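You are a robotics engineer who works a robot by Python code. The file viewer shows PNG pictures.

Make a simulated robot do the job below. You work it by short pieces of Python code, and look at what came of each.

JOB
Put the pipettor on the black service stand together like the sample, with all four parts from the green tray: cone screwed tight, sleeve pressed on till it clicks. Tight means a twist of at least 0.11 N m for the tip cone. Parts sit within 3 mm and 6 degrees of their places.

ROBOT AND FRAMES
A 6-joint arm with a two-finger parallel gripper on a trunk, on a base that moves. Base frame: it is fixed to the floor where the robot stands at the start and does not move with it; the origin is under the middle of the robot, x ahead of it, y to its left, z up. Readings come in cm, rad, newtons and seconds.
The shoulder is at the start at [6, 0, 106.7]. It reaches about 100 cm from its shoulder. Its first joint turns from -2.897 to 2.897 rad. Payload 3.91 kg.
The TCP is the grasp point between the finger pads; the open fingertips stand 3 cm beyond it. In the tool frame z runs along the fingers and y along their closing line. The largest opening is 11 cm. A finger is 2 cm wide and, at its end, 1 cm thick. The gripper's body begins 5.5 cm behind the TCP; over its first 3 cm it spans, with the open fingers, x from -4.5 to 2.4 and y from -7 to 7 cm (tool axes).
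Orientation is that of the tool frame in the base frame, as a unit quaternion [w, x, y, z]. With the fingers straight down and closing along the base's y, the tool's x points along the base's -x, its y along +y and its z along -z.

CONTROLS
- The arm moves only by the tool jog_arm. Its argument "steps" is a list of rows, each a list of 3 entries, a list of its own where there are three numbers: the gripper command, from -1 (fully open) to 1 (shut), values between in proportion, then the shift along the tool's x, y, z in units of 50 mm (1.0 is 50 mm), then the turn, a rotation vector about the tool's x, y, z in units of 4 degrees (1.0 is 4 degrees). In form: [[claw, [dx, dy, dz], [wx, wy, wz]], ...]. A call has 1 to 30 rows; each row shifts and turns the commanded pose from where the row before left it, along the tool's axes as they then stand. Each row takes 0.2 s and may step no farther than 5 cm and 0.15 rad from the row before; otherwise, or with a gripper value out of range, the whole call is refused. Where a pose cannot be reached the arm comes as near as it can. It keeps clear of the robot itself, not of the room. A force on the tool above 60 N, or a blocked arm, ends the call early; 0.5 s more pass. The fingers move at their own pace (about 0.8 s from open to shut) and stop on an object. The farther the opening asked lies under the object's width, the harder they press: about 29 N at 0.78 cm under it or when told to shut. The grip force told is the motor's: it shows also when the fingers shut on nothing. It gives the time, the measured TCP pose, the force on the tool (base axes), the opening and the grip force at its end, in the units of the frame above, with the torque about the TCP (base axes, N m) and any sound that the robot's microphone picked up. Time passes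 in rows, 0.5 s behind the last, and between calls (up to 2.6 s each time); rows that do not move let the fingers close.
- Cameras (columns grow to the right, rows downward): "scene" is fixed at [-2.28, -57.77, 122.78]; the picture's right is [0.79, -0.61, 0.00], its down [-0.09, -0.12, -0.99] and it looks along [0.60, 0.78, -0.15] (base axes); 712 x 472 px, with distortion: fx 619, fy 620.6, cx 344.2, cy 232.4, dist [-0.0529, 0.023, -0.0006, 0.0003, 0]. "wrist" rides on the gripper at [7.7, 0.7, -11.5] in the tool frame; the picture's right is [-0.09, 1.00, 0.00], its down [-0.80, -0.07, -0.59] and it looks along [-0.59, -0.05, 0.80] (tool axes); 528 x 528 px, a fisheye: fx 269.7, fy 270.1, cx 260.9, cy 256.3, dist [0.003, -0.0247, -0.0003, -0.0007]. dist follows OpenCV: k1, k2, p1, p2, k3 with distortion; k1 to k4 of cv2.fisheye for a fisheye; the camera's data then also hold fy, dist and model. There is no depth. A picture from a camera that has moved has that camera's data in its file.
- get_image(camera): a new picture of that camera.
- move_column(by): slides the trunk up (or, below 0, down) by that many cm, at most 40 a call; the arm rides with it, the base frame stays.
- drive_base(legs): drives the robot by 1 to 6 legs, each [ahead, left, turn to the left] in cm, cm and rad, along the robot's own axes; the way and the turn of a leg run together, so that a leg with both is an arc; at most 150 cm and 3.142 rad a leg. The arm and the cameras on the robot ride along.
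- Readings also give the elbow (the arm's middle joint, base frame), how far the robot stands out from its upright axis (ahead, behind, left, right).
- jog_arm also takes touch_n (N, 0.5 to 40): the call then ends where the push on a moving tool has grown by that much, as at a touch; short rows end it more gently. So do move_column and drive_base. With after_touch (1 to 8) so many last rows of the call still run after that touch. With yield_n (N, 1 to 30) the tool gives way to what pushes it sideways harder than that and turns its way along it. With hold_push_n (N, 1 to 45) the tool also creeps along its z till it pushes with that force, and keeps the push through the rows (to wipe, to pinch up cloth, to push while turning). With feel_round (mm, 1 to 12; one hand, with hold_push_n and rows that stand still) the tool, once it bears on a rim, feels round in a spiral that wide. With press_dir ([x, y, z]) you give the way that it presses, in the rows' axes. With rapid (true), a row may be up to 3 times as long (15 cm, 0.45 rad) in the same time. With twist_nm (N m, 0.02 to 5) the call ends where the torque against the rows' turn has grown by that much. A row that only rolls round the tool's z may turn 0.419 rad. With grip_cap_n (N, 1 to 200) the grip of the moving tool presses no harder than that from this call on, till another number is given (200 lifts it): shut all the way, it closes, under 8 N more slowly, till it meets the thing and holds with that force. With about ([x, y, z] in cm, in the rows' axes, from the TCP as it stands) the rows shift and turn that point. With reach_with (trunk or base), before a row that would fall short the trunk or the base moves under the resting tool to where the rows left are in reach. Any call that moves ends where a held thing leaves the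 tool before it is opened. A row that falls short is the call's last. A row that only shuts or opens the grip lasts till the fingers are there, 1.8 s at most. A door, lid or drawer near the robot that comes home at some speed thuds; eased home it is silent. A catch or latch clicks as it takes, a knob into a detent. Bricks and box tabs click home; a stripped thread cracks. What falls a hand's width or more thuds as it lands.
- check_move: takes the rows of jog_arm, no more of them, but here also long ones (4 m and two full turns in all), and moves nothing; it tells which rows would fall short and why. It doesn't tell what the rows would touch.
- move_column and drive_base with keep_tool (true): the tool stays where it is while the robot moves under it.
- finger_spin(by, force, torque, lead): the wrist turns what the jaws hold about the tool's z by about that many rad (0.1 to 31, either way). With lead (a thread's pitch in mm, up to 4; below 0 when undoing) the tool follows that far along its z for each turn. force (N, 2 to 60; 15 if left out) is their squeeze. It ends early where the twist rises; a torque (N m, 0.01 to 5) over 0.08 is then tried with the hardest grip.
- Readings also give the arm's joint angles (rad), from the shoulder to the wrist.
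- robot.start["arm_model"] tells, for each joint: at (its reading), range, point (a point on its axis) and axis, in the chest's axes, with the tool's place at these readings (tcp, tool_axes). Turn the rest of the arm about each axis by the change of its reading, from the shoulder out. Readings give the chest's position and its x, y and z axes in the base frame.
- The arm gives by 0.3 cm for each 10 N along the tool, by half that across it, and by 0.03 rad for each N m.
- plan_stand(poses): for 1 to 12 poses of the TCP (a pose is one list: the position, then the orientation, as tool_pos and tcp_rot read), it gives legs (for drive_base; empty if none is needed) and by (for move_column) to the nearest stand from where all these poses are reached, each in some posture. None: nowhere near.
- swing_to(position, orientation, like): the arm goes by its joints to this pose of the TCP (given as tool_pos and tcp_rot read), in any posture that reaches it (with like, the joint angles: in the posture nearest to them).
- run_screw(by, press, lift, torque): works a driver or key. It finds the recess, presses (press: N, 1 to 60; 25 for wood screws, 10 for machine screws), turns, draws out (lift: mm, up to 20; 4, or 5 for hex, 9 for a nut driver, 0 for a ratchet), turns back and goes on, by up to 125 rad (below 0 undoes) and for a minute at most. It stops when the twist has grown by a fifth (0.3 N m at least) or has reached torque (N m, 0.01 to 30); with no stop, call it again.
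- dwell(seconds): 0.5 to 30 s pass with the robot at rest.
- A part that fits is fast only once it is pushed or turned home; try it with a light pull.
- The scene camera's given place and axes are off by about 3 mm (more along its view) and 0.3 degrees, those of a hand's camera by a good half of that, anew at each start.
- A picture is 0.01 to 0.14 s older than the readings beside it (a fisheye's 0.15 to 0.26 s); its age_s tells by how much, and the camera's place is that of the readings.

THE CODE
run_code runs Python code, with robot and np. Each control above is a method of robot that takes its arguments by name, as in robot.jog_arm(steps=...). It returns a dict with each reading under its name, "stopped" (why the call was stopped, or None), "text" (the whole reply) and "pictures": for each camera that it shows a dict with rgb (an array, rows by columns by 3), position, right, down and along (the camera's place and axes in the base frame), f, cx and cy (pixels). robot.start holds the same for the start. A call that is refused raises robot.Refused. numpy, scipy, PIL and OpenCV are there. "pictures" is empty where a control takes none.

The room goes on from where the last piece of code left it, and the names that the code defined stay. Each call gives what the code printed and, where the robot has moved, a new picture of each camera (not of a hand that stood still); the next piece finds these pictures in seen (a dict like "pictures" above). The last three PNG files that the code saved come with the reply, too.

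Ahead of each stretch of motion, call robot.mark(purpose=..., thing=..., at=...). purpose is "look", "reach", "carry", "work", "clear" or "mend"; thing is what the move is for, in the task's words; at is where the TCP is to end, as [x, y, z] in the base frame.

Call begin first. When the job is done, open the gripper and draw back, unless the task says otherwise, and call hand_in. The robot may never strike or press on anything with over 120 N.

Request:
begin()

```text
The code runs in /workdir/runs/start0.
t: 0.0
tool_pos: [6.93, 44.81, 122.26]
tcp_rot: [0.001, -0.001, 1.0, -0.001]
force: [0.0, 0.6, -0.6]
torque: [0.04, -0.02, -0.01]
opening: 11.02
grip_force: 0.1
joint angles: [-1.695, 0.312, 0.0, 1.297, 0.0, 1.531, 1.695]
elbow: [4.8, 8.44, 149.21]
trunk travel left (down, up): [-48.2, 5.8]
robot x, y, heading: [0.3, 0.34, -0.002]
stands out: [28.0, 28.0, 51.9, 28.0]
chest position: [-0.06, 0.02, 106.68]
chest axes: [[1.0, 0.0, 0.0006], [0.0, 1.0, -0.0013], [-0.0006, 0.0013, 1.0]]
at 0 s; pictures: scene, wrist
```

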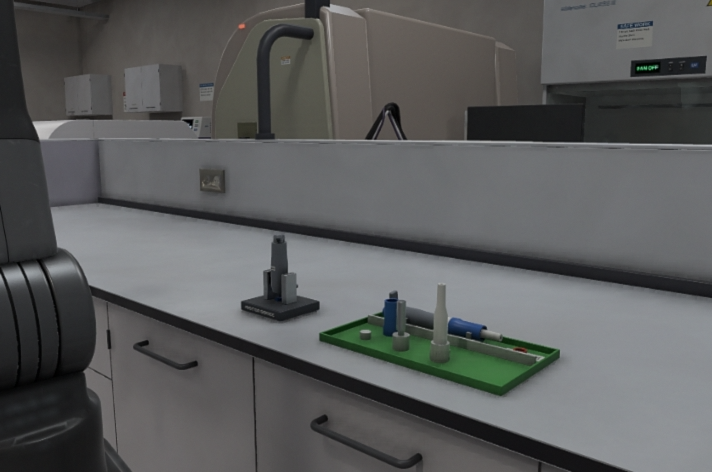

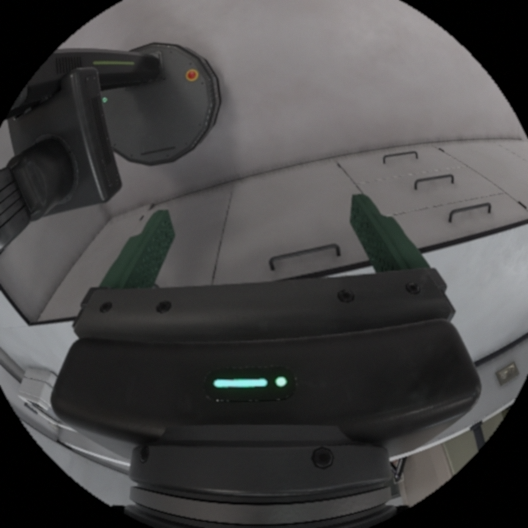

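```python
from PIL import Image
import cv2
s=robot.start
for k,v in s.items():
    if k not in('pictures','text'): print(k,v)
for c,p in s['pictures'].items():
    print(c,{k:v for k,v in p.items() if k!='rgb'})
im=Image.fromarray(s['pictures']['scene']['rgb'])
im.crop((220,215,340,335)).resize((960,960),Image.BICUBIC).save('a.png')
im.crop((310,265,570,405)).resize((1560,840),Image.BICUBIC).save('b.png')
```

```text
stopped None
t 0.0
tool_pos [6.93, 44.81, 122.26]
tcp_rot [0.001, -0.001, 1.0, -0.001]
force [0.0, 0.6, -0.6]
torque [0.04, -0.02, -0.01]
opening 11.02
grip_force 0.1
joint angles [-1.695, 0.312, 0.0, 1.297, 0.0, 1.531, 1.695]
elbow [4.8, 8.44, 149.21]
trunk travel left (down, up) [-48.2, 5.8]
robot x, y, heading [0.3, 0.34, -0.002]
stands out [28.0, 28.0, 51.9, 28.0]
chest position [-0.06, 0.02, 106.68]
chest axes [[1.0, 0.0, 0.0006], [0.0, 1.0, -0.0013], [-0.0006, 0.0013, 1.0]]
arm_model {'at': [-1.69419, 0.31329, 0.0, 1.29678, 0.0, 1.53118, 1.69419], 'range': [[-2.86234, 2.86234], [-1.46608, 2.05949], [0.0, 0.0], [0.03491, 2.6529], [-2.86234, 2.86234], [-2.00713, 2.00713], [-3.00197, 3.00197]], 'point': [[6.05, -0.11, -17.99], [6.06, -0.13, 0.01], [5.58, 3.79, 12.29], [5.04, 8.24, 42.47], [3.64, 19.48, 37.03], [7.09, 44.55, 36.1], [7.09, 44.56, 29.1]], 'axis': [[-0.0006, 0.0013, -1.0], [-0.9924, -0.1231, 0.0004], [0.0, 0.0, 0.0], [-0.9924, -0.1231, 0.0004], [-0.123, 0.9917, -0.0379], [-0.9924, -0.1231, 0.0003], [-0.0005, 0.0016, -1.0]], 'slides': [False, False, False, False, False, False, False], 'tcp': [7.08, 44.59, 15.6], 'tool_axes': [[-1.0, 0.0, 0.0005], [0.0, 1.0, 0.0016], [-0.0005, 0.0016, -1.0]]}
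scene {'position': array([ -2.28, -57.77, 122.78]), 'right': array([ 0.7911, -0.6117,  0.    ]), 'down': array([-0.0943, -0.1219, -0.988 ]), 'along': array([ 0.6044,  0.7816, -0.1541]), 'f': 619.0, 'cx': 344.2, 'cy': 232.4, 'fy': 620.6, 'dist': array([-0.0529,  0.023 , -0.0006,  0.0003,  0.    ]), 'model': 'radial', 'age_s': 0.086}
wrist {'position': array([ -0.88,  45.57, 133.64]), 'right': array([ 0.089 ,  0.996 , -0.0012]), 'down': array([ 0.8006, -0.0708,  0.595 ]), 'along': array([ 0.5926, -0.0539, -0.8037]), 'f': 269.7, 'cx': 260.9, 'cy': 256.3, 'fy': 270.1, 'dist': array([ 0.003 , -0.0247, -0.0003, -0.0007]), 'model': 'fisheye', 'age_s': 0.202}
at 0 s; pictures: a.png, b.png
```

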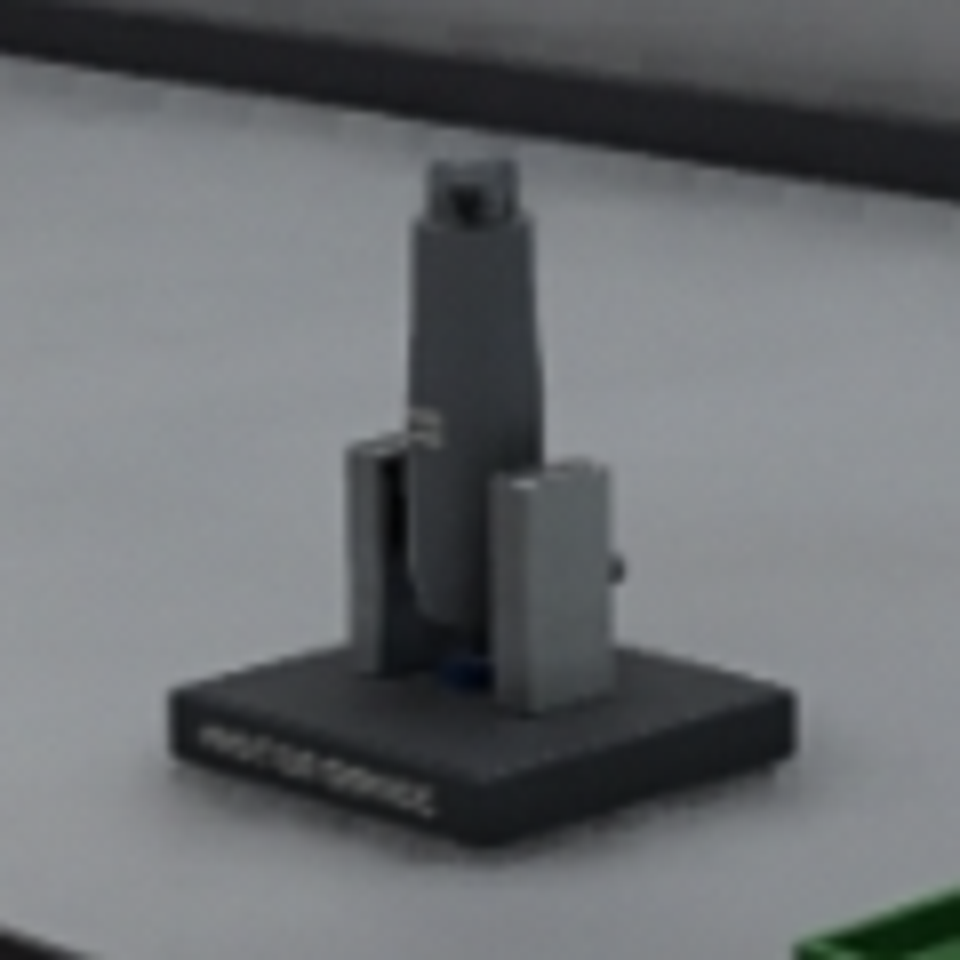

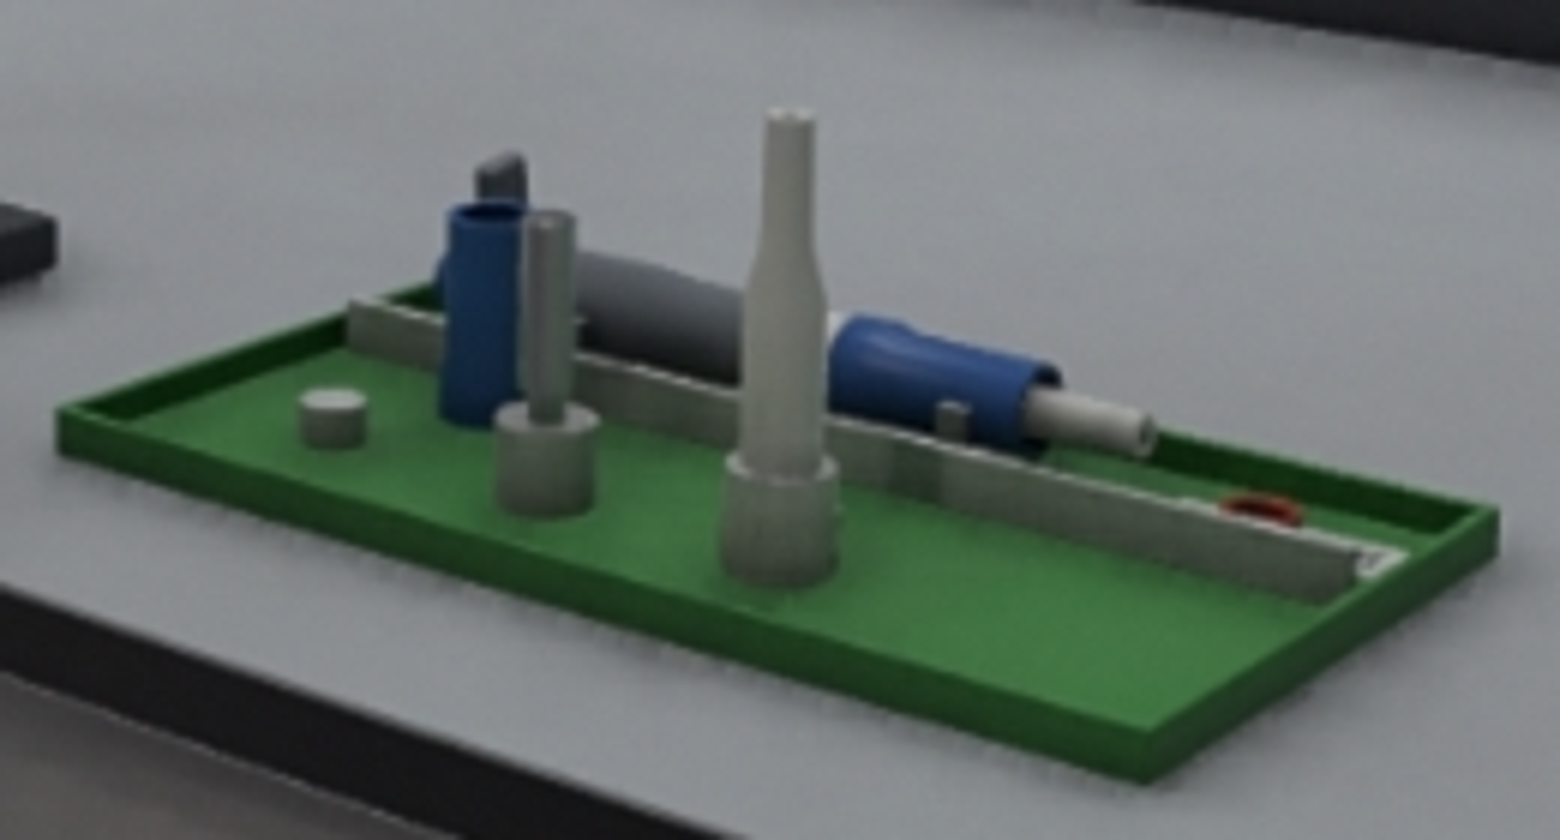

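```python
from scipy.spatial.transform import Rotation as Rot
def avg(cam,n=8):
    ps=[robot.get_image(camera=cam)['pictures'][cam] for _ in range(n)]
    p=dict(ps[-1]); p['rgb']=np.mean([q['rgb'].astype(float) for q in ps],0); return p
def KK(p): return np.array([[p['f'],0,p['cx']],[0,p['fy'],p['cy']],[0,0,1.]])
def RR(p): return np.array([p['right'],p['down'],p['along']],float).T
def ray(p,uv):
    a=np.array(uv,float).reshape(-1,1,2)
    if p['model']=='fisheye': n=cv2.fisheye.undistortPoints(a,KK(p),np.array(p['dist'],float))
    else: n=cv2.undistortPoints(a,KK(p),np.array(p['dist'],float))
    n=n.reshape(-1,2); d=np.c_[n,np.ones(len(n))]@RR(p).T
    d/=np.linalg.norm(d,axis=1)[:,None]
    return d[0] if np.ndim(uv)==1 else d
def proj(p,X):
    X_=np.array(X,float).reshape(-1,3); c=(X_-p['position'])@np.linalg.inv(RR(p)).T
    if p['model']=='fisheye':
        r=np.hypot(c[:,0],c[:,1]); th=np.arctan2(r,c[:,2]); k=p['dist']
        td=th*(1+k[0]*th**2+k[1]*th**4+k[2]*th**6+k[3]*th**8)
        uv=np.c_[p['f']*td*c[:,0]/np.maximum(r,1e-9)+p['cx'],p['fy']*td*c[:,1]/np.maximum(r,1e-9)+p['cy']]
    else: uv=cv2.projectPoints(c,np.zeros(3),np.zeros(3),KK(p),np.array(p['dist'],float))[0].reshape(-1,2)
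    return uv[0] if np.ndim(X)==1 else uv
def onz(p,uv,z):
    d=ray(p,uv); return p['position']+d*(z-p['position'][2])/d[2]
def tri(obs):
    A=np.zeros((3,3));b=np.zeros(3)
    for p,uv in obs:
        d=ray(p,uv);M=np.eye(3)-np.outer(d,d);A+=M;b+=M@p['position']
    X=np.linalg.solve(A,b)
    return X,[np.round(proj(p,X)-uv,2) for p,uv in obs]
def crop(p,box,sc,name,gain=1.0,gamma=1.0,pts=None,grid=10):
    x0,y0,x1,y1=box
    a=np.clip(((p['rgb'].astype(float)/255)*gain),0,1)**gamma*255
    a=cv2.resize(a[y0:y1,x0:x1].astype(np.float32),None,fx=sc,fy=sc,interpolation=cv2.INTER_CUBIC)
    a=np.ascontiguousarray(np.clip(a,0,255).astype(np.uint8))
    if grid:
        for x in range((x0//grid+1)*grid,x1,grid):
            X=int((x-x0+.5)*sc);cv2.line(a,(X,0),(X,8),(255,255,0),1);cv2.putText(a,str(x),(X-12,20),0,.38,(255,255,0),1)
        for y in range((y0//grid+1)*grid,y1,grid):
            Y=int((y-y0+.5)*sc);cv2.line(a,(0,Y),(8,Y),(255,255,0),1);cv2.putText(a,str(y),(10,Y+4),0,.38,(255,255,0),1)
    if pts is not None:
        for u,v in pts: cv2.circle(a,(int((u-x0+.5)*sc),int((v-y0+.5)*sc)),1,(255,0,0),-1)
    Image.fromarray(a).save(name)
S0=avg('scene',12);W0=avg('wrist',6)
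crop(S0,(235,225,325,325),10,'a.png',1.5)
crop(S0,(345,275,465,370),11,'b.png',1.4)
crop(W0,(0,0,528,528),2,'c.png',1.3,grid=20)
print(robot.get_image(camera='scene')['text'])
```

```text
taken
at 0 s; pictures: a.png, b.png, c.png
```

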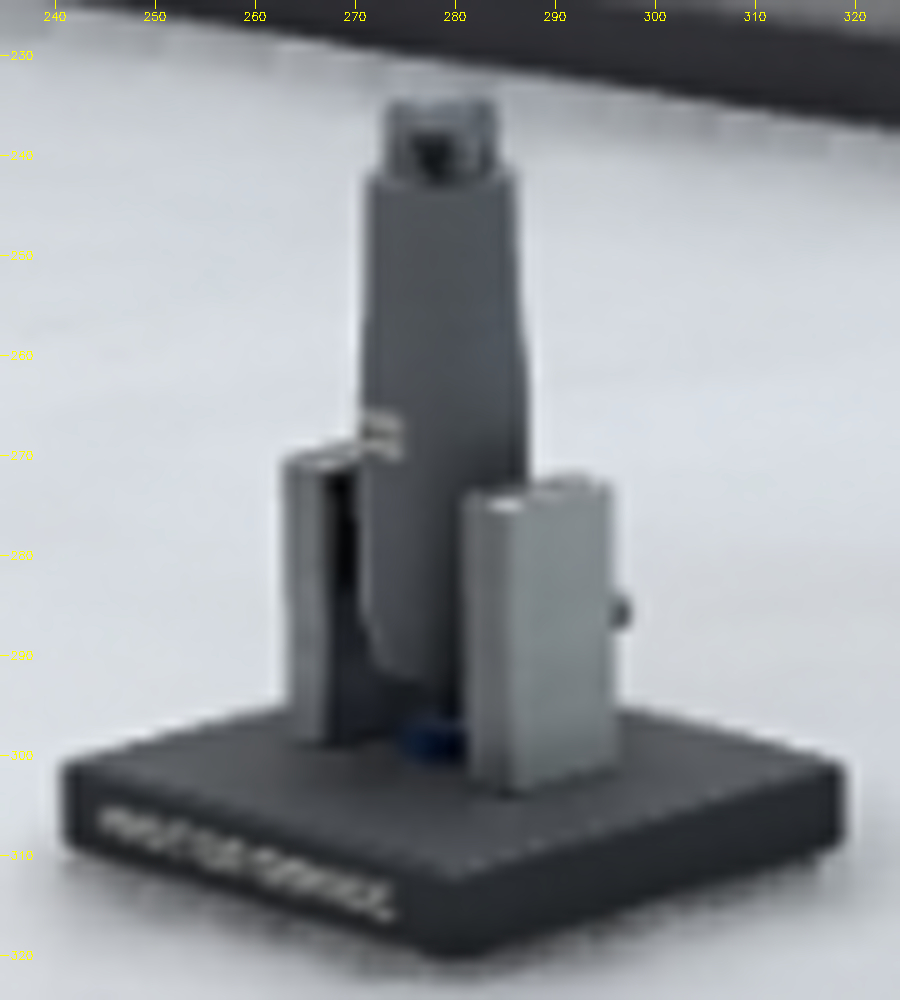

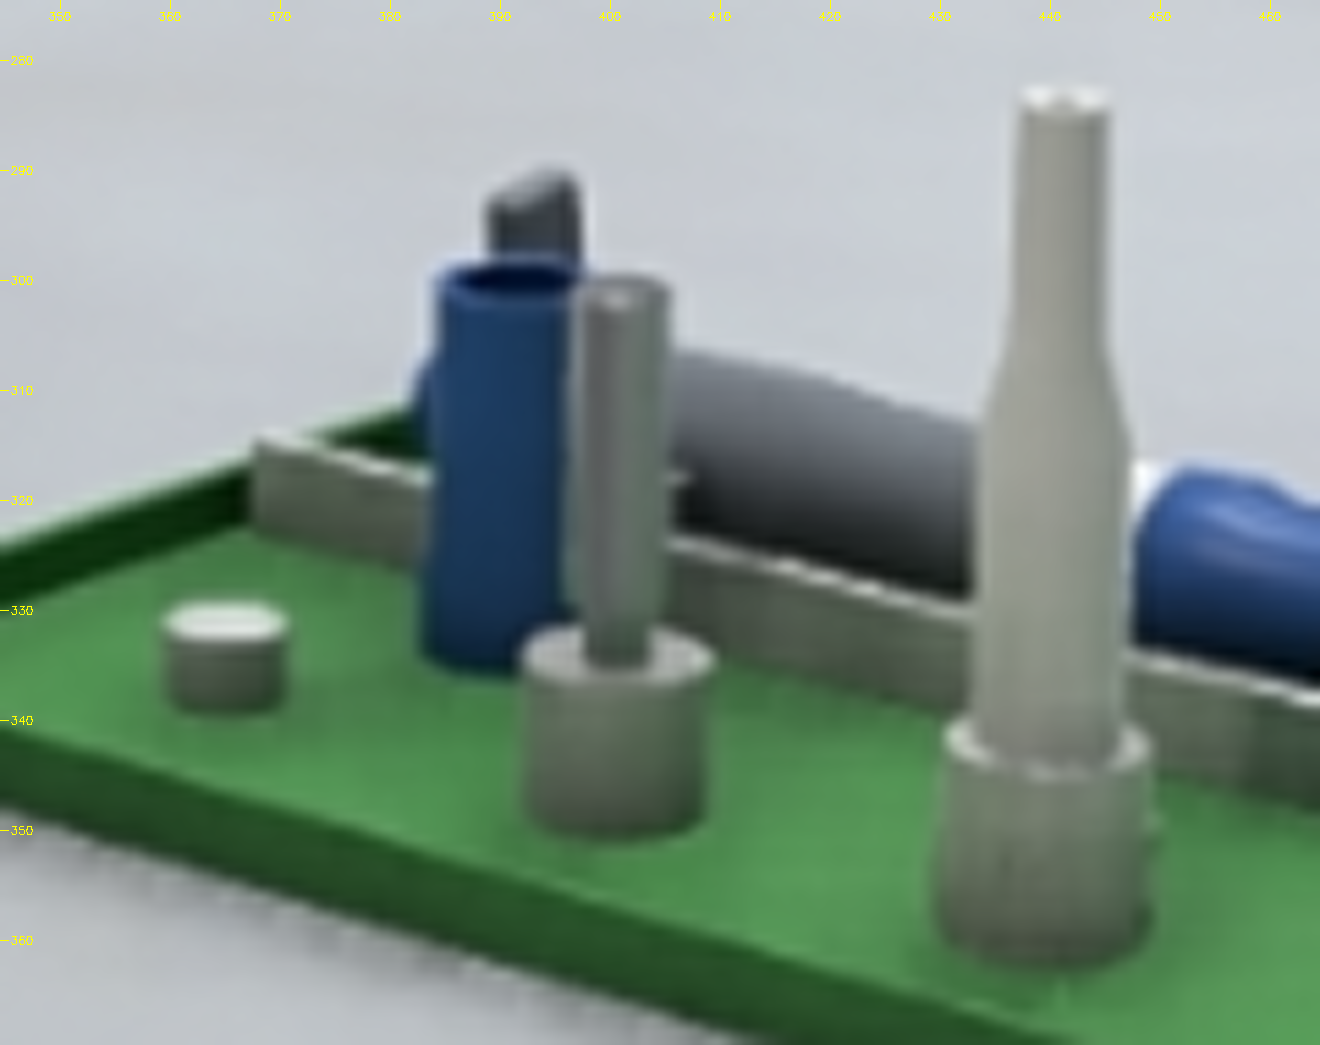

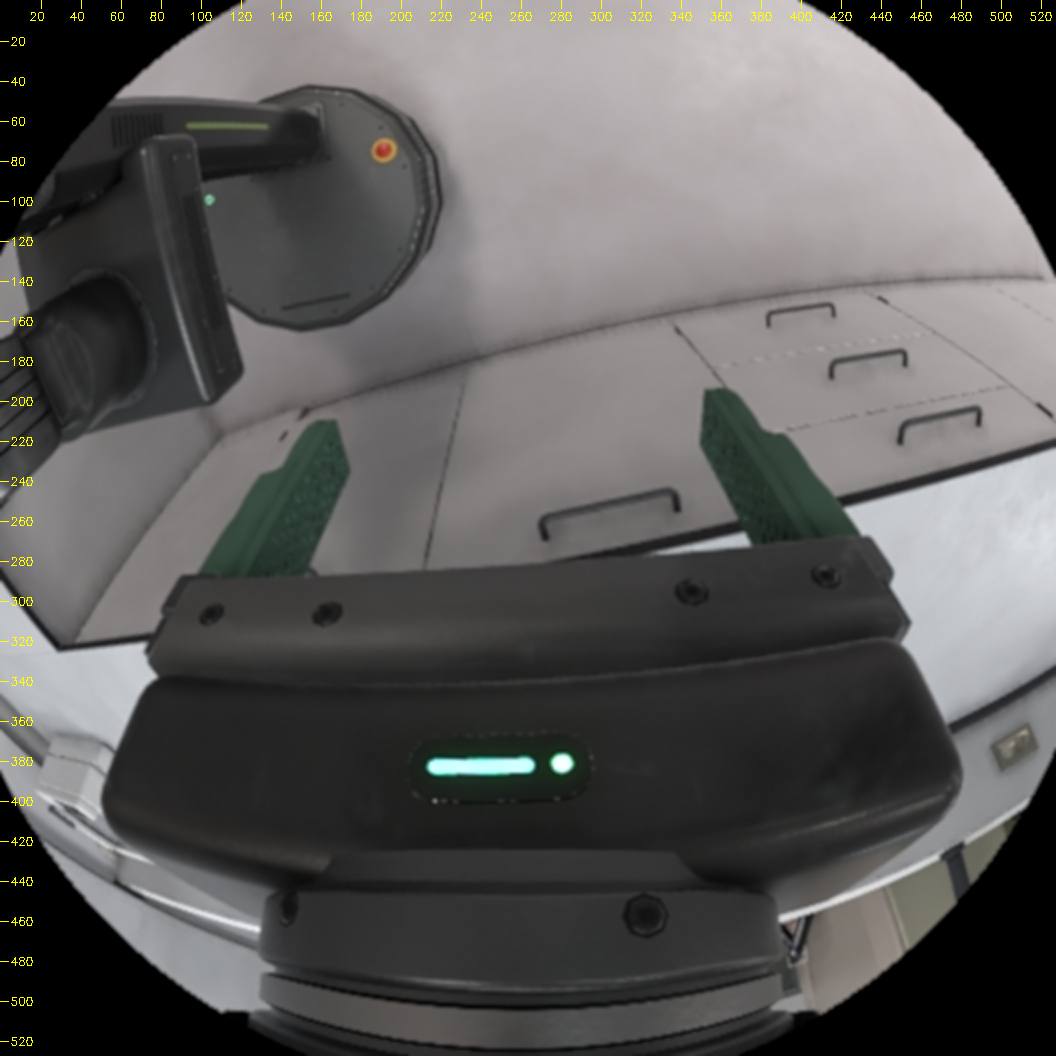

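```python
print(tri([(S0,(212,181)),(W0,(506,374))]))
print(tri([(S0,(196,364)),(W0,(272,269))]))
print(tri([(S0,(148,343)),(W0,(338,255))]))
for z in (88,90,92,94,96):
    print(z,[onz(S0,u,z).round(1) for u in[(92,286),(350,372),(630,470)]],[onz(W0,u,z).round(1) for u in[(330,275),(440,247),(520,227)]])
crop(S0,(0,200,712,472),2,'c.png',1.3,grid=20)
crop(S0,(440,305,570,400),10,'b.png',1.3)
```

```text
(array([ 97.93971033, 151.4631941 , 106.04506006]), [array([-0.43,  1.09]), array([0.04, 0.84])])
(array([42.13361166, 44.45860482, 81.3424115 ]), [array([-0.84,  0.86]), array([-0.01,  0.85])])
(array([39.20659036, 61.07610178, 81.39634937]), [array([-0.88,  0.79]), array([-0.01,  0.92])])
88 [array([36.9, 90.2, 88. ]), array([52.2, 11.3, 88. ]), array([ 58.3, -28.9,  88. ])] [array([39.4, 57.7, 88. ]), array([33.8, 85.9, 88. ]), array([ 28.8, 119. ,  88. ])]
90 [array([34.7, 81.7, 90. ]), array([49.1,  7.3, 90. ]), array([ 54.8, -30.6,  90. ])] [array([37.7, 57.2, 90. ]), array([32.3, 84.1, 90. ]), array([ 27.5, 115.8,  90. ])]
92 [array([32.4, 73.2, 92. ]), array([45.9,  3.3, 92. ]), array([ 51.3, -32.2,  92. ])] [array([35.9, 56.6, 92. ]), array([30.8, 82.4, 92. ]), array([ 26.2, 112.6,  92. ])]
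94 [array([30.2, 64.7, 94. ]), array([42.8, -0.6, 94. ]), array([ 47.9, -33.9,  94. ])] [array([34.1, 56.1, 94. ]), array([29.2, 80.6, 94. ]), array([ 24.9, 109.4,  94. ])]
96 [array([27.9, 56.2, 96. ]), array([39.7, -4.6, 96. ]), array([ 44.4, -35.6,  96. ])] [array([32.4, 55.6, 96. ]), array([27.7, 78.8, 96. ]), array([ 23.6, 106.2,  96. ])]
at 0 s; pictures: c.png, b.png
```

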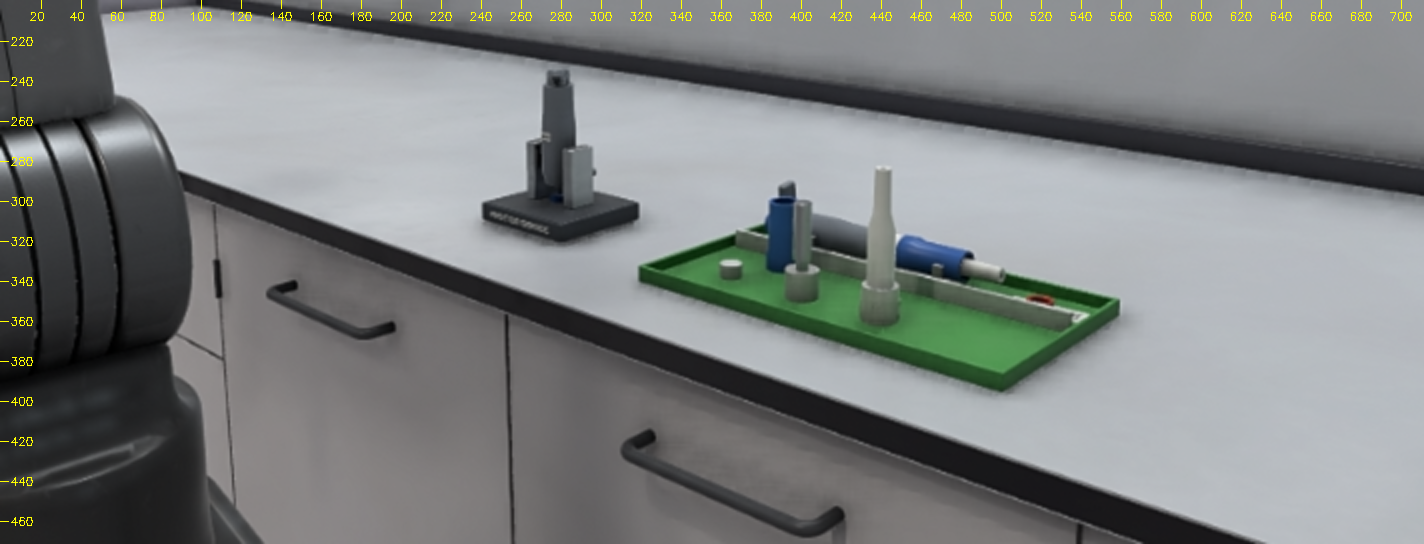

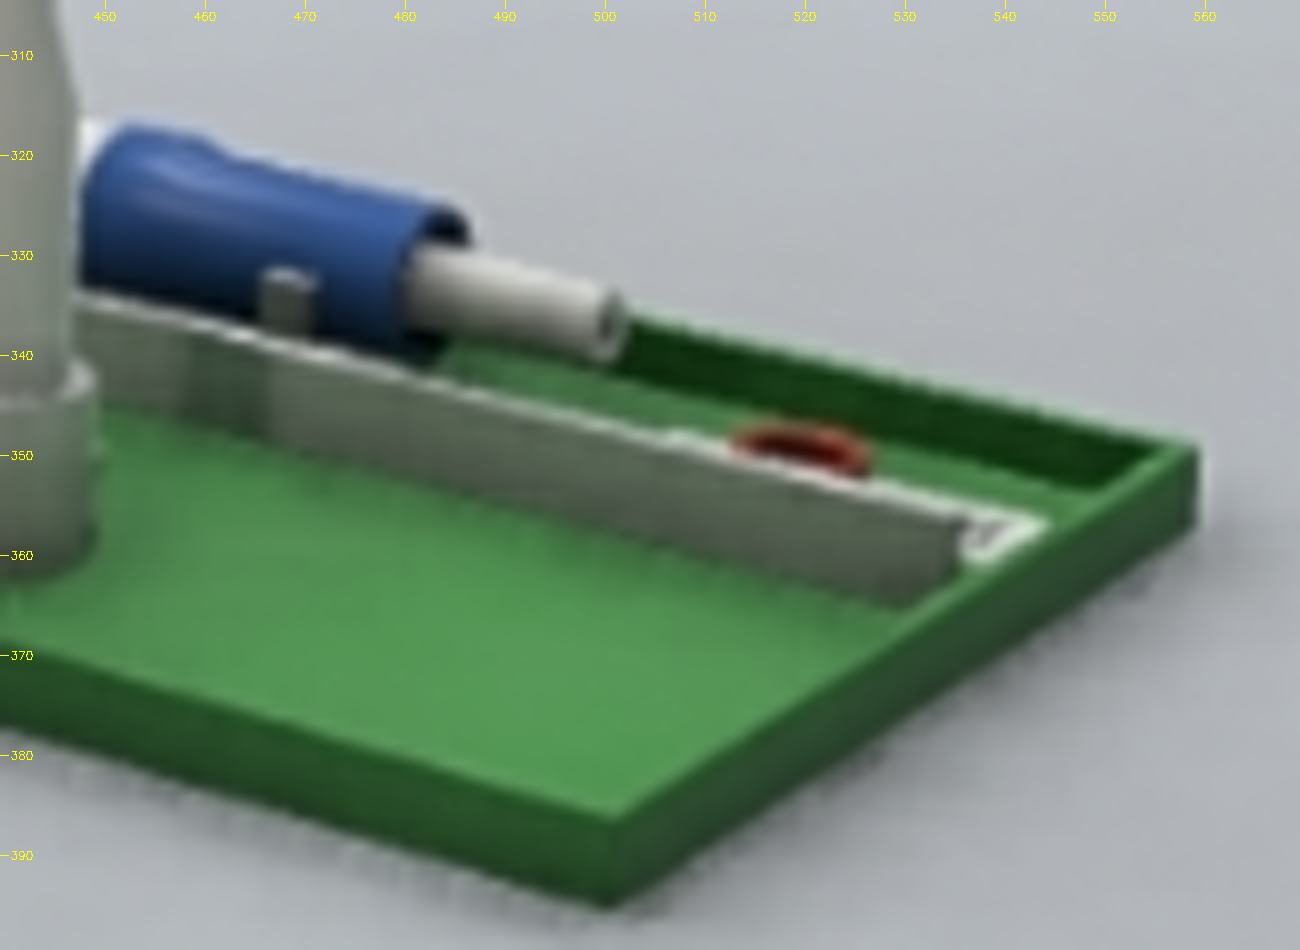

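```python
def atxy(p,uv,xy):
    d=ray(p,uv); t=np.dot(np.array(xy)[:2]-p['position'][:2],d[:2])/np.dot(d[:2],d[:2]); return p['position']+t*d
for zb in (90.5,91.5):
    print('zb',zb)
    print('tray',[onz(S0,u,zb).round(1) for u in[(319,341),(501,395),(559,357)]])
    for n,b,t,w in[('seal',(365,337.3),(365,331),11),('sleeve',(390.5,333.5),(391,300),14),('piston',(400.3,348),(401,300.5),9),('cone',(439.3,358.5),(441.3,283.5),14)]:
        B=onz(S0,b,zb+.3);T=atxy(S0,t,B);dist=np.dot(B-S0['position'],S0['along'])
        print(n,B.round(1),T.round(1),round(w*dist/619,2))
    c=[onz(S0,u,zb+.3) for u in[(241,309.5),(280,320.5),(319,309.5)]];print(np.round(c,1))
    B=(c[0]+c[2])/2;print(B,atxy(S0,(278.5,235),B),np.dot(B-S0['position'],S0['along'])/619)
```

```text
zb 90.5
tray [array([52.5, 19.7, 90.5]), array([ 58.5, -11.6,  90.5]), array([76.3, -8.3, 90.5])]
seal [58.9 15.9 90.8] [58.9 15.9 91.9] 1.77
sleeve [63.5 14.8 90.8] [63.5 14.8 96.5] 2.29
piston [59.9  8.7 90.8] [59.9  8.7 98.3] 1.37
cone [61.3  1.8 90.8] [ 61.3   1.8 102. ] 2.03
[[50.8 42.5 90.8]
 [52.9 32.1 90.8]
 [62.4 33.6 90.8]]
[56.63350125 38.02658496 90.8       ] [ 56.60600688  38.04348273 104.85883236] 0.18644595955160068
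zb 91.5
tray [array([50.8, 17.3, 91.5]), array([ 56.6, -13. ,  91.5]), array([73.9, -9.8, 91.5])]
seal [57.  13.6 91.8] [57.  13.6 92.8] 1.71
sleeve [61.4 12.6 91.8] [61.4 12.5 97.3] 2.22
piston [58.   6.6 91.8] [58.   6.6 99. ] 1.33
cone [59.3 -0.1 91.8] [ 5.930e+01 -1.000e-01  1.026e+02] 1.97
[[49.2 39.3 91.8]
 [51.2 29.3 91.8]
 [60.4 30.7 91.8]]
[54.79130297 35.03106948 91.8       ] [ 54.76466833  35.04743886 105.41921909] 0.1806158795155906
at 0 s; pictures: none, as the robot has not moved
```

```python
last=robot.start
def Rq(q): return Rot.from_quat([q[1],q[2],q[3],q[0]])
def Rdown(yaw=0): return Rot.from_euler('z',yaw,degrees=True)*Rot.from_matrix(np.diag([-1.,1,-1]))
def cl(w): return float(np.clip(1-2*w/11.,-1,1))
claw=-1.
def show(r):
    print({k:r[k] for k in r if k in('stopped','t','tool_pos','tcp_rot','force','torque','opening','grip_force','joint angles') or 'sound' in k or 'mean' in k or 'hear' in k})
def rows_for(poses,claws,p0=None,R0=None):
    p=np.array(last['tool_pos'],float) if p0 is None else np.array(p0,float); R=Rq(last['tcp_rot']) if R0 is None else R0
    out=[]
    for (pn,Rn),c in zip(poses,claws):
        d=R.inv().apply(np.array(pn)-p)/5; w=np.degrees((R.inv()*Rn).as_rotvec())/4
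        out.append([float(c),d.tolist(),w.tolist()]); p=np.array(pn);R=Rn
    return out
def plan(pts,R1=None,w=None,step=3.5,rnd=3.0,wspan=(0,1),rspan=(0,1),nmin=2):
    p0=np.array(last['tool_pos'],float);R0=Rq(last['tcp_rot']);R1=R0 if R1 is None else R1
    P=[p0]+[np.array(x,float) for x in pts]
    Q=[P[0]]
    for i in range(1,len(P)-1):
        a=P[i-1]-P[i];b=P[i+1]-P[i];la=np.linalg.norm(a);lb=np.linalg.norm(b)
        A=P[i]+a/la*min(rnd,la/2);B=P[i]+b/lb*min(rnd,lb/2)
        for t in np.linspace(0,1,12): Q.append((1-t)**2*A+2*t*(1-t)*P[i]+t*t*B)
    Q.append(P[-1]);Q=np.array(Q);s=np.r_[0,np.cumsum(np.linalg.norm(np.diff(Q,axis=0),axis=1))]
    rv=(R0.inv()*R1).as_rotvec()
    n=int(max(nmin,np.ceil(s[-1]/step*1.3),np.ceil(np.linalg.norm(rv)/0.14*1.3/(rspan[1]-rspan[0]))))
    tt=(np.arange(n)+.5)/n; v=np.minimum(1,np.minimum(tt,1-tt)/.22); u=np.cumsum(v)/v.sum()
    c1=claw if w is None else cl(w)
    f=lambda x,sp: float(np.clip((x-sp[0])/(sp[1]-sp[0]),0,1))
    poses=[(np.array([np.interp(x*s[-1],s,Q[:,k]) for k in range(3)]),R0*Rot.from_rotvec(rv*f(x,rspan))) for x in u]
    return rows_for(poses,[claw+(c1-claw)*f(x,wspan) for x in u])
def run(rows,**kw):
    global last,claw
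    r=robot.jog_arm(steps=rows,**kw); last=r; claw=rows[-1][0]; show(r); return r
rows=plan([(46,21,116)],Rdown(0),w=7)
print(len(rows),robot.check_move(steps=rows)['text'])
robot.mark(purpose='reach',thing='parts on the green tray',at=[46,21,116])
r=run(rows);print(r['text'])
W1=avg('wrist',8)
crop(W1,(0,40,528,320),3,'a.png',1.2,grid=20)
```

```text
18 every row is in reach
{'stopped': None, 't': 4.8, 'tool_pos': [45.96, 20.89, 115.91], 'tcp_rot': [0.0, 0.002, 1.0, 0.0], 'force': [-0.1, 0.1, 0.2], 'torque': [0.04, 0.06, 0.03], 'opening': 7.01, 'grip_force': 0.1, 'joint angles': [-0.627, 0.356, 0.0, 1.421, 0.002, 1.365, 0.63]}
t: 4.8
tool_pos: [45.96, 20.89, 115.91]
tcp_rot: [0.0, 0.002, 1.0, 0.0]
force: [-0.1, 0.1, 0.2]
torque: [0.04, 0.06, 0.03]
opening: 7.01
grip_force: 0.1
joint angles: [-0.627, 0.356, 0.0, 1.421, 0.002, 1.365, 0.63]
elbow: [14.19, 5.98, 148.62]
joints allow a turn about the tool's z of: [2.269, -3.491]
trunk travel left (down, up): [-48.2, 5.8]
robot x, y, heading: [0.3, 0.34, -0.002]
stands out: [50.9, 28.0, 31.3, 28.0]
chest position: [0.01, 0.03, 106.76]
chest axes: [[1.0, 0.0, -0.0005], [0.0, 1.0, -0.0007], [0.0005, 0.0007, 1.0]]
at 5 s; pictures: scene, wrist, a.png
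```

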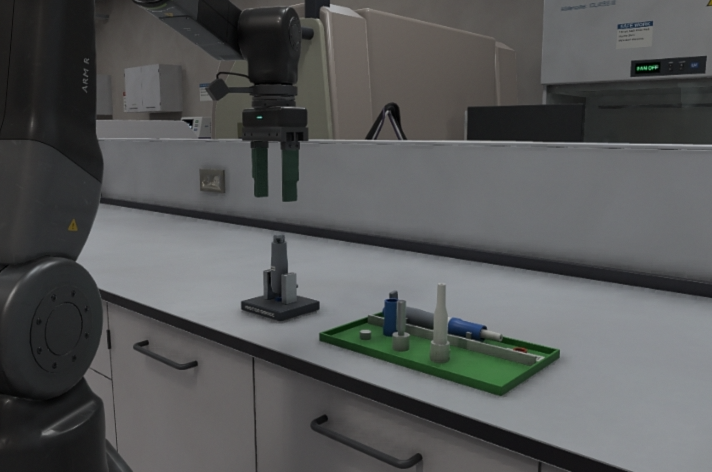

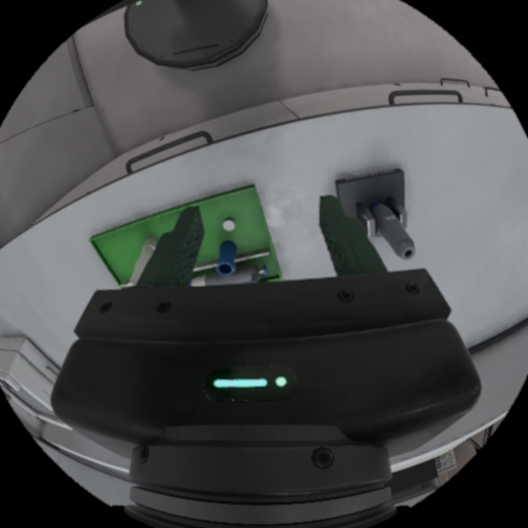

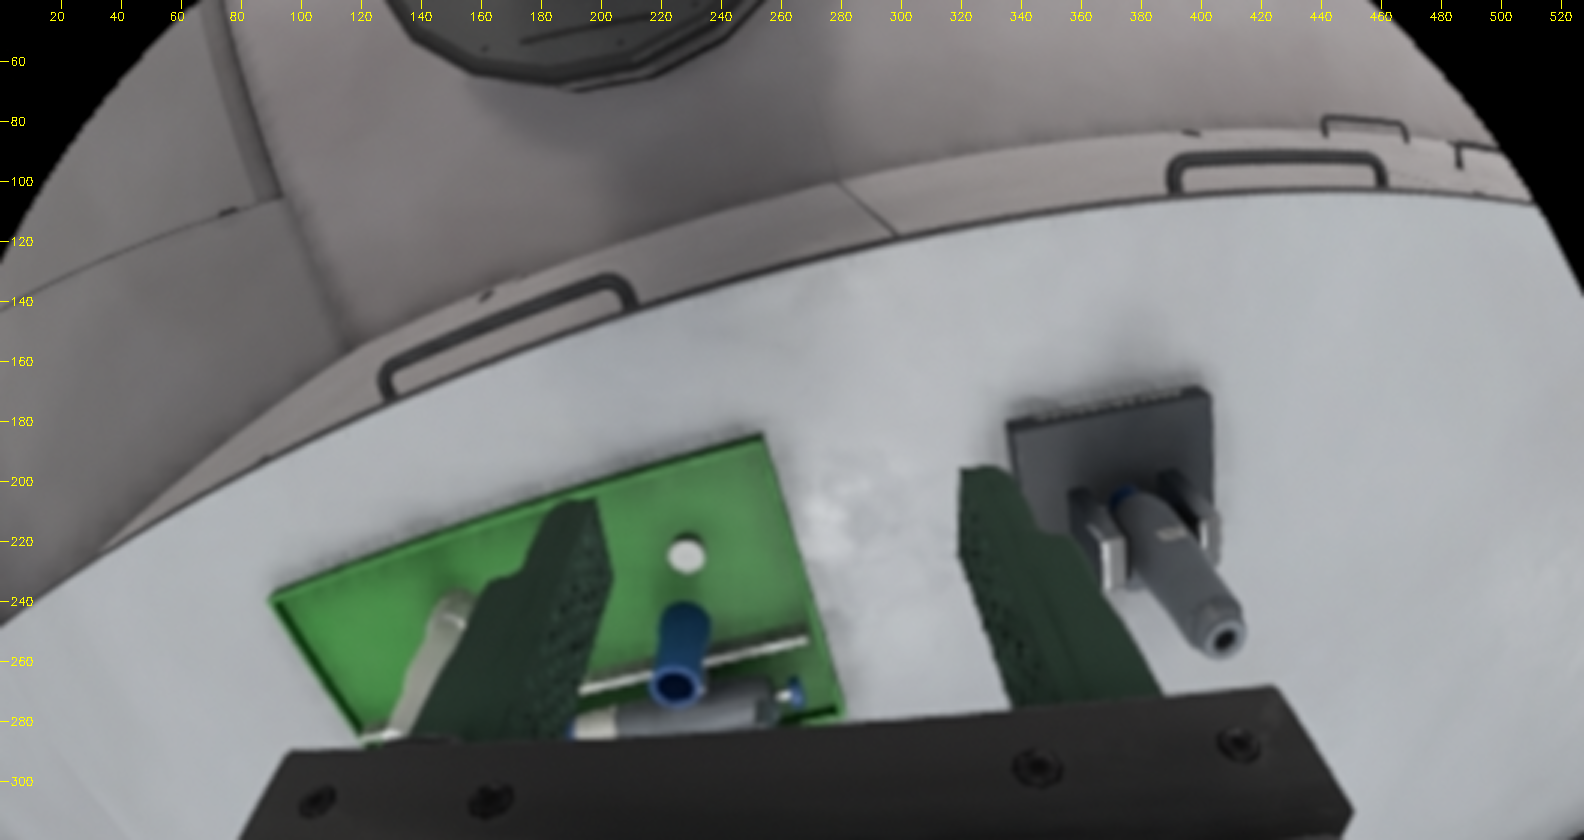

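```python
S1=avg('scene',8)
crop(W1,(325,160,435,270),9,'a.png',1.5)
crop(W1,(180,180,290,290),9,'b.png',1.4)
crop(S1,(195,60,325,210),7,'c.png',1.8)
for n,a,b in [('body top',(278.5,235.3),(408,252)),('seal top',(365,331),(228.5,225)),('sleeve top',(391,300),(224.7,268.2)),('tray corner',(319,333),(253.5,186))]:
    print(n,tri([(S0,a),(W1,b)]))
```

```text
body top (array([ 55.77091737,  36.94104572, 104.97404763]), [array([-0.74,  0.28]), array([-0.51,  1.12])])
seal top (array([57.99357876, 15.00655998, 92.17649928]), [array([-0.86,  0.53]), array([-0.37,  0.99])])
sleeve top (array([62.68792598, 14.12674997, 96.6330909 ]), [array([-0.72,  0.6 ]), array([-0.33,  0.96])])
tray corner (array([52.19202075, 19.41285403, 91.89931099]), [array([-0.79,  0.33]), array([-0.35,  0.89])])
at 5 s; pictures: a.png, b.png, c.png
```

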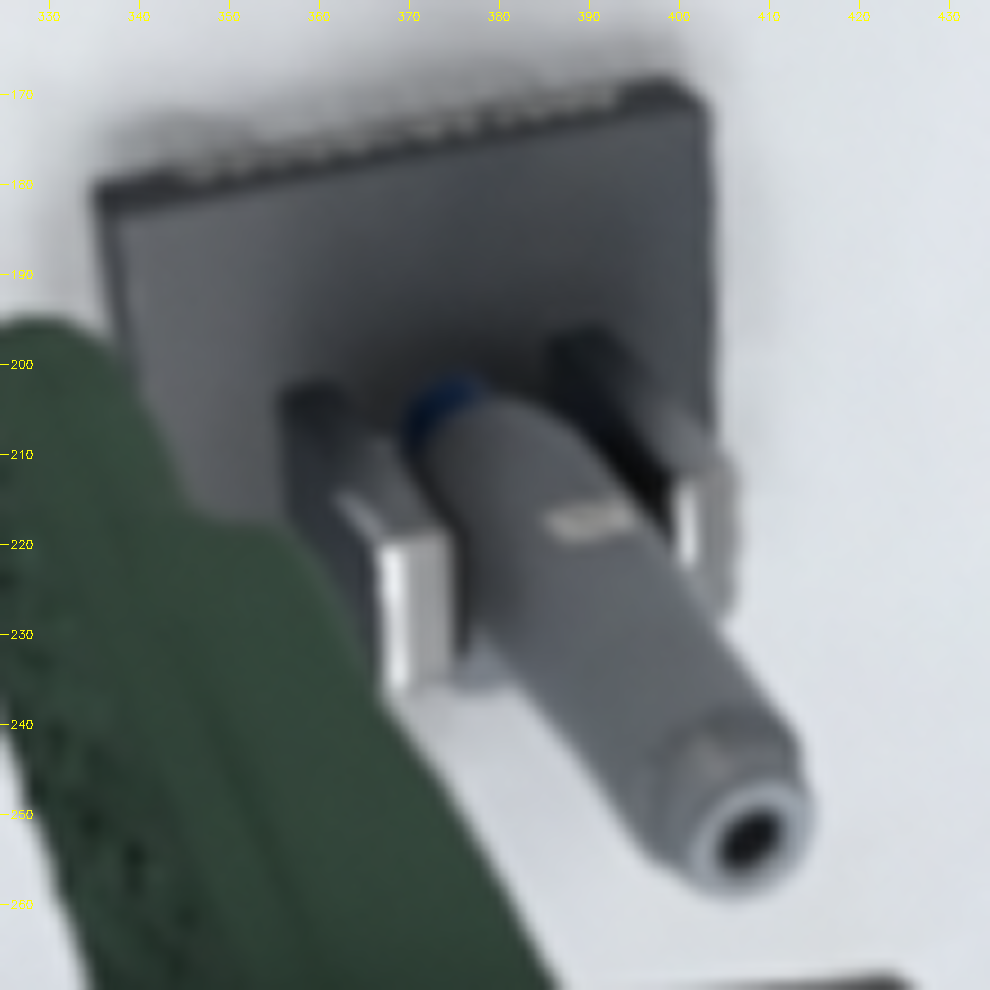

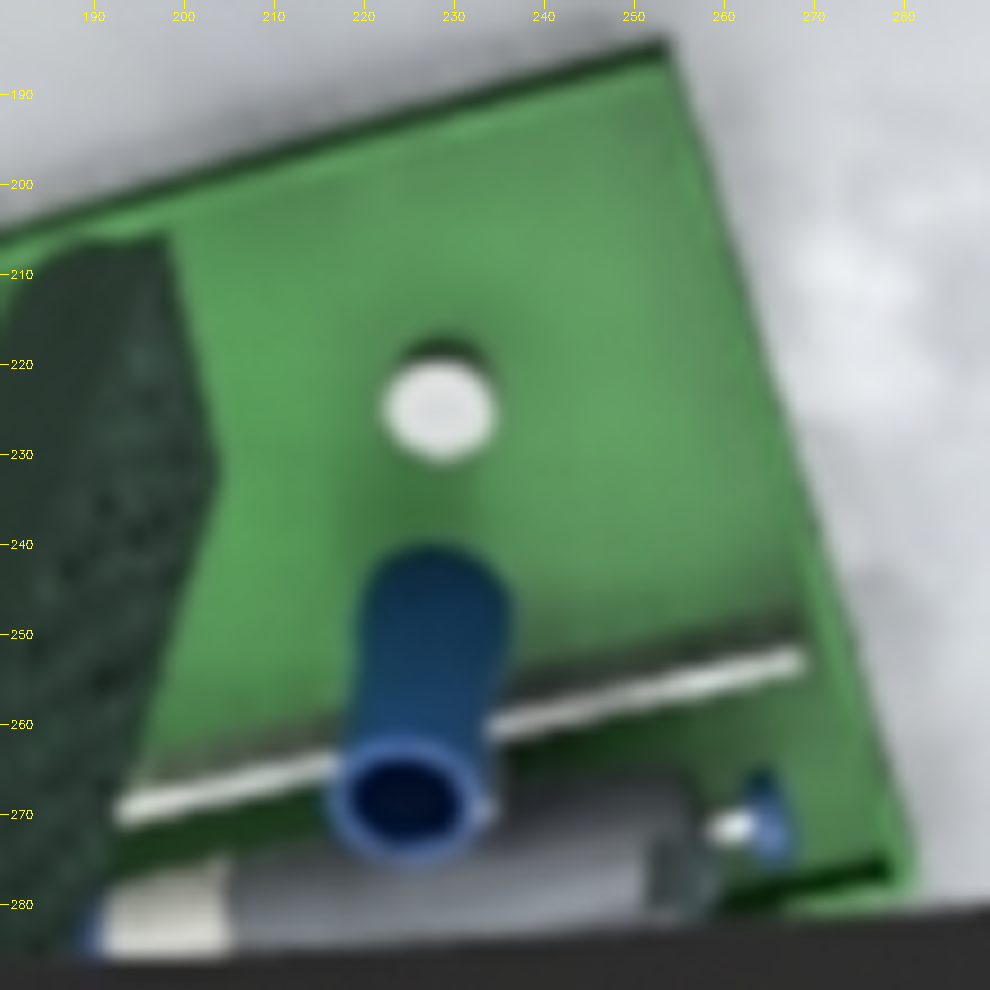

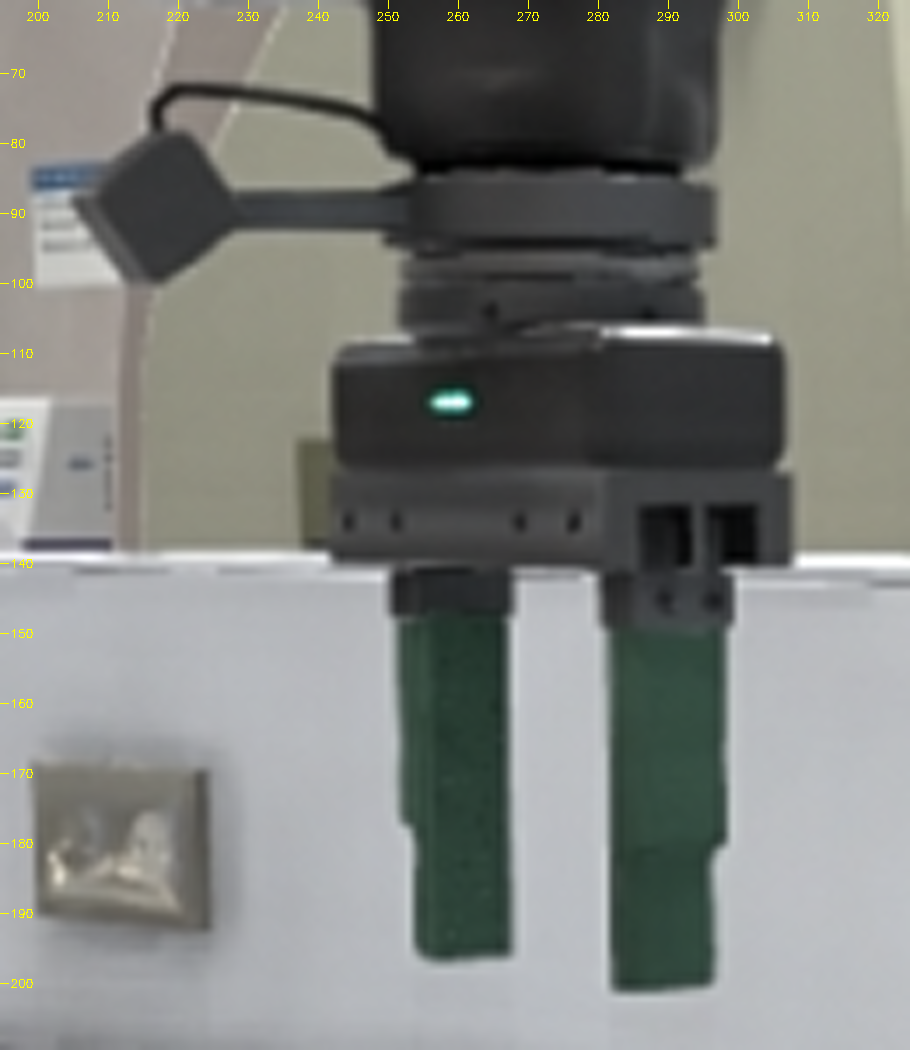

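```python
rows=plan([(65,7.5,108.5)],Rdown(0),w=4)
robot.mark(purpose='look',thing='sample and parts on the green tray',at=[65,7.5,108.5])
r=run(rows)
W2=avg('wrist',10);S2=avg('scene',8)
crop(W2,(100,40,400,260),5,'a.png',1.2,grid=20)
```

```text
{'stopped': None, 't': 7.2, 'tool_pos': [64.95, 7.44, 108.37], 'tcp_rot': [-0.003, 0.0, 1.0, -0.001], 'force': [0.1, 0.2, 0.4], 'torque': [-0.01, 0.0, -0.01], 'opening': 3.97, 'grip_force': 0.0, 'joint angles': [-0.236, 0.733, 0.0, 1.066, 0.0, 1.346, 0.237]}
at 7 s; pictures: scene, wrist, a.png
```

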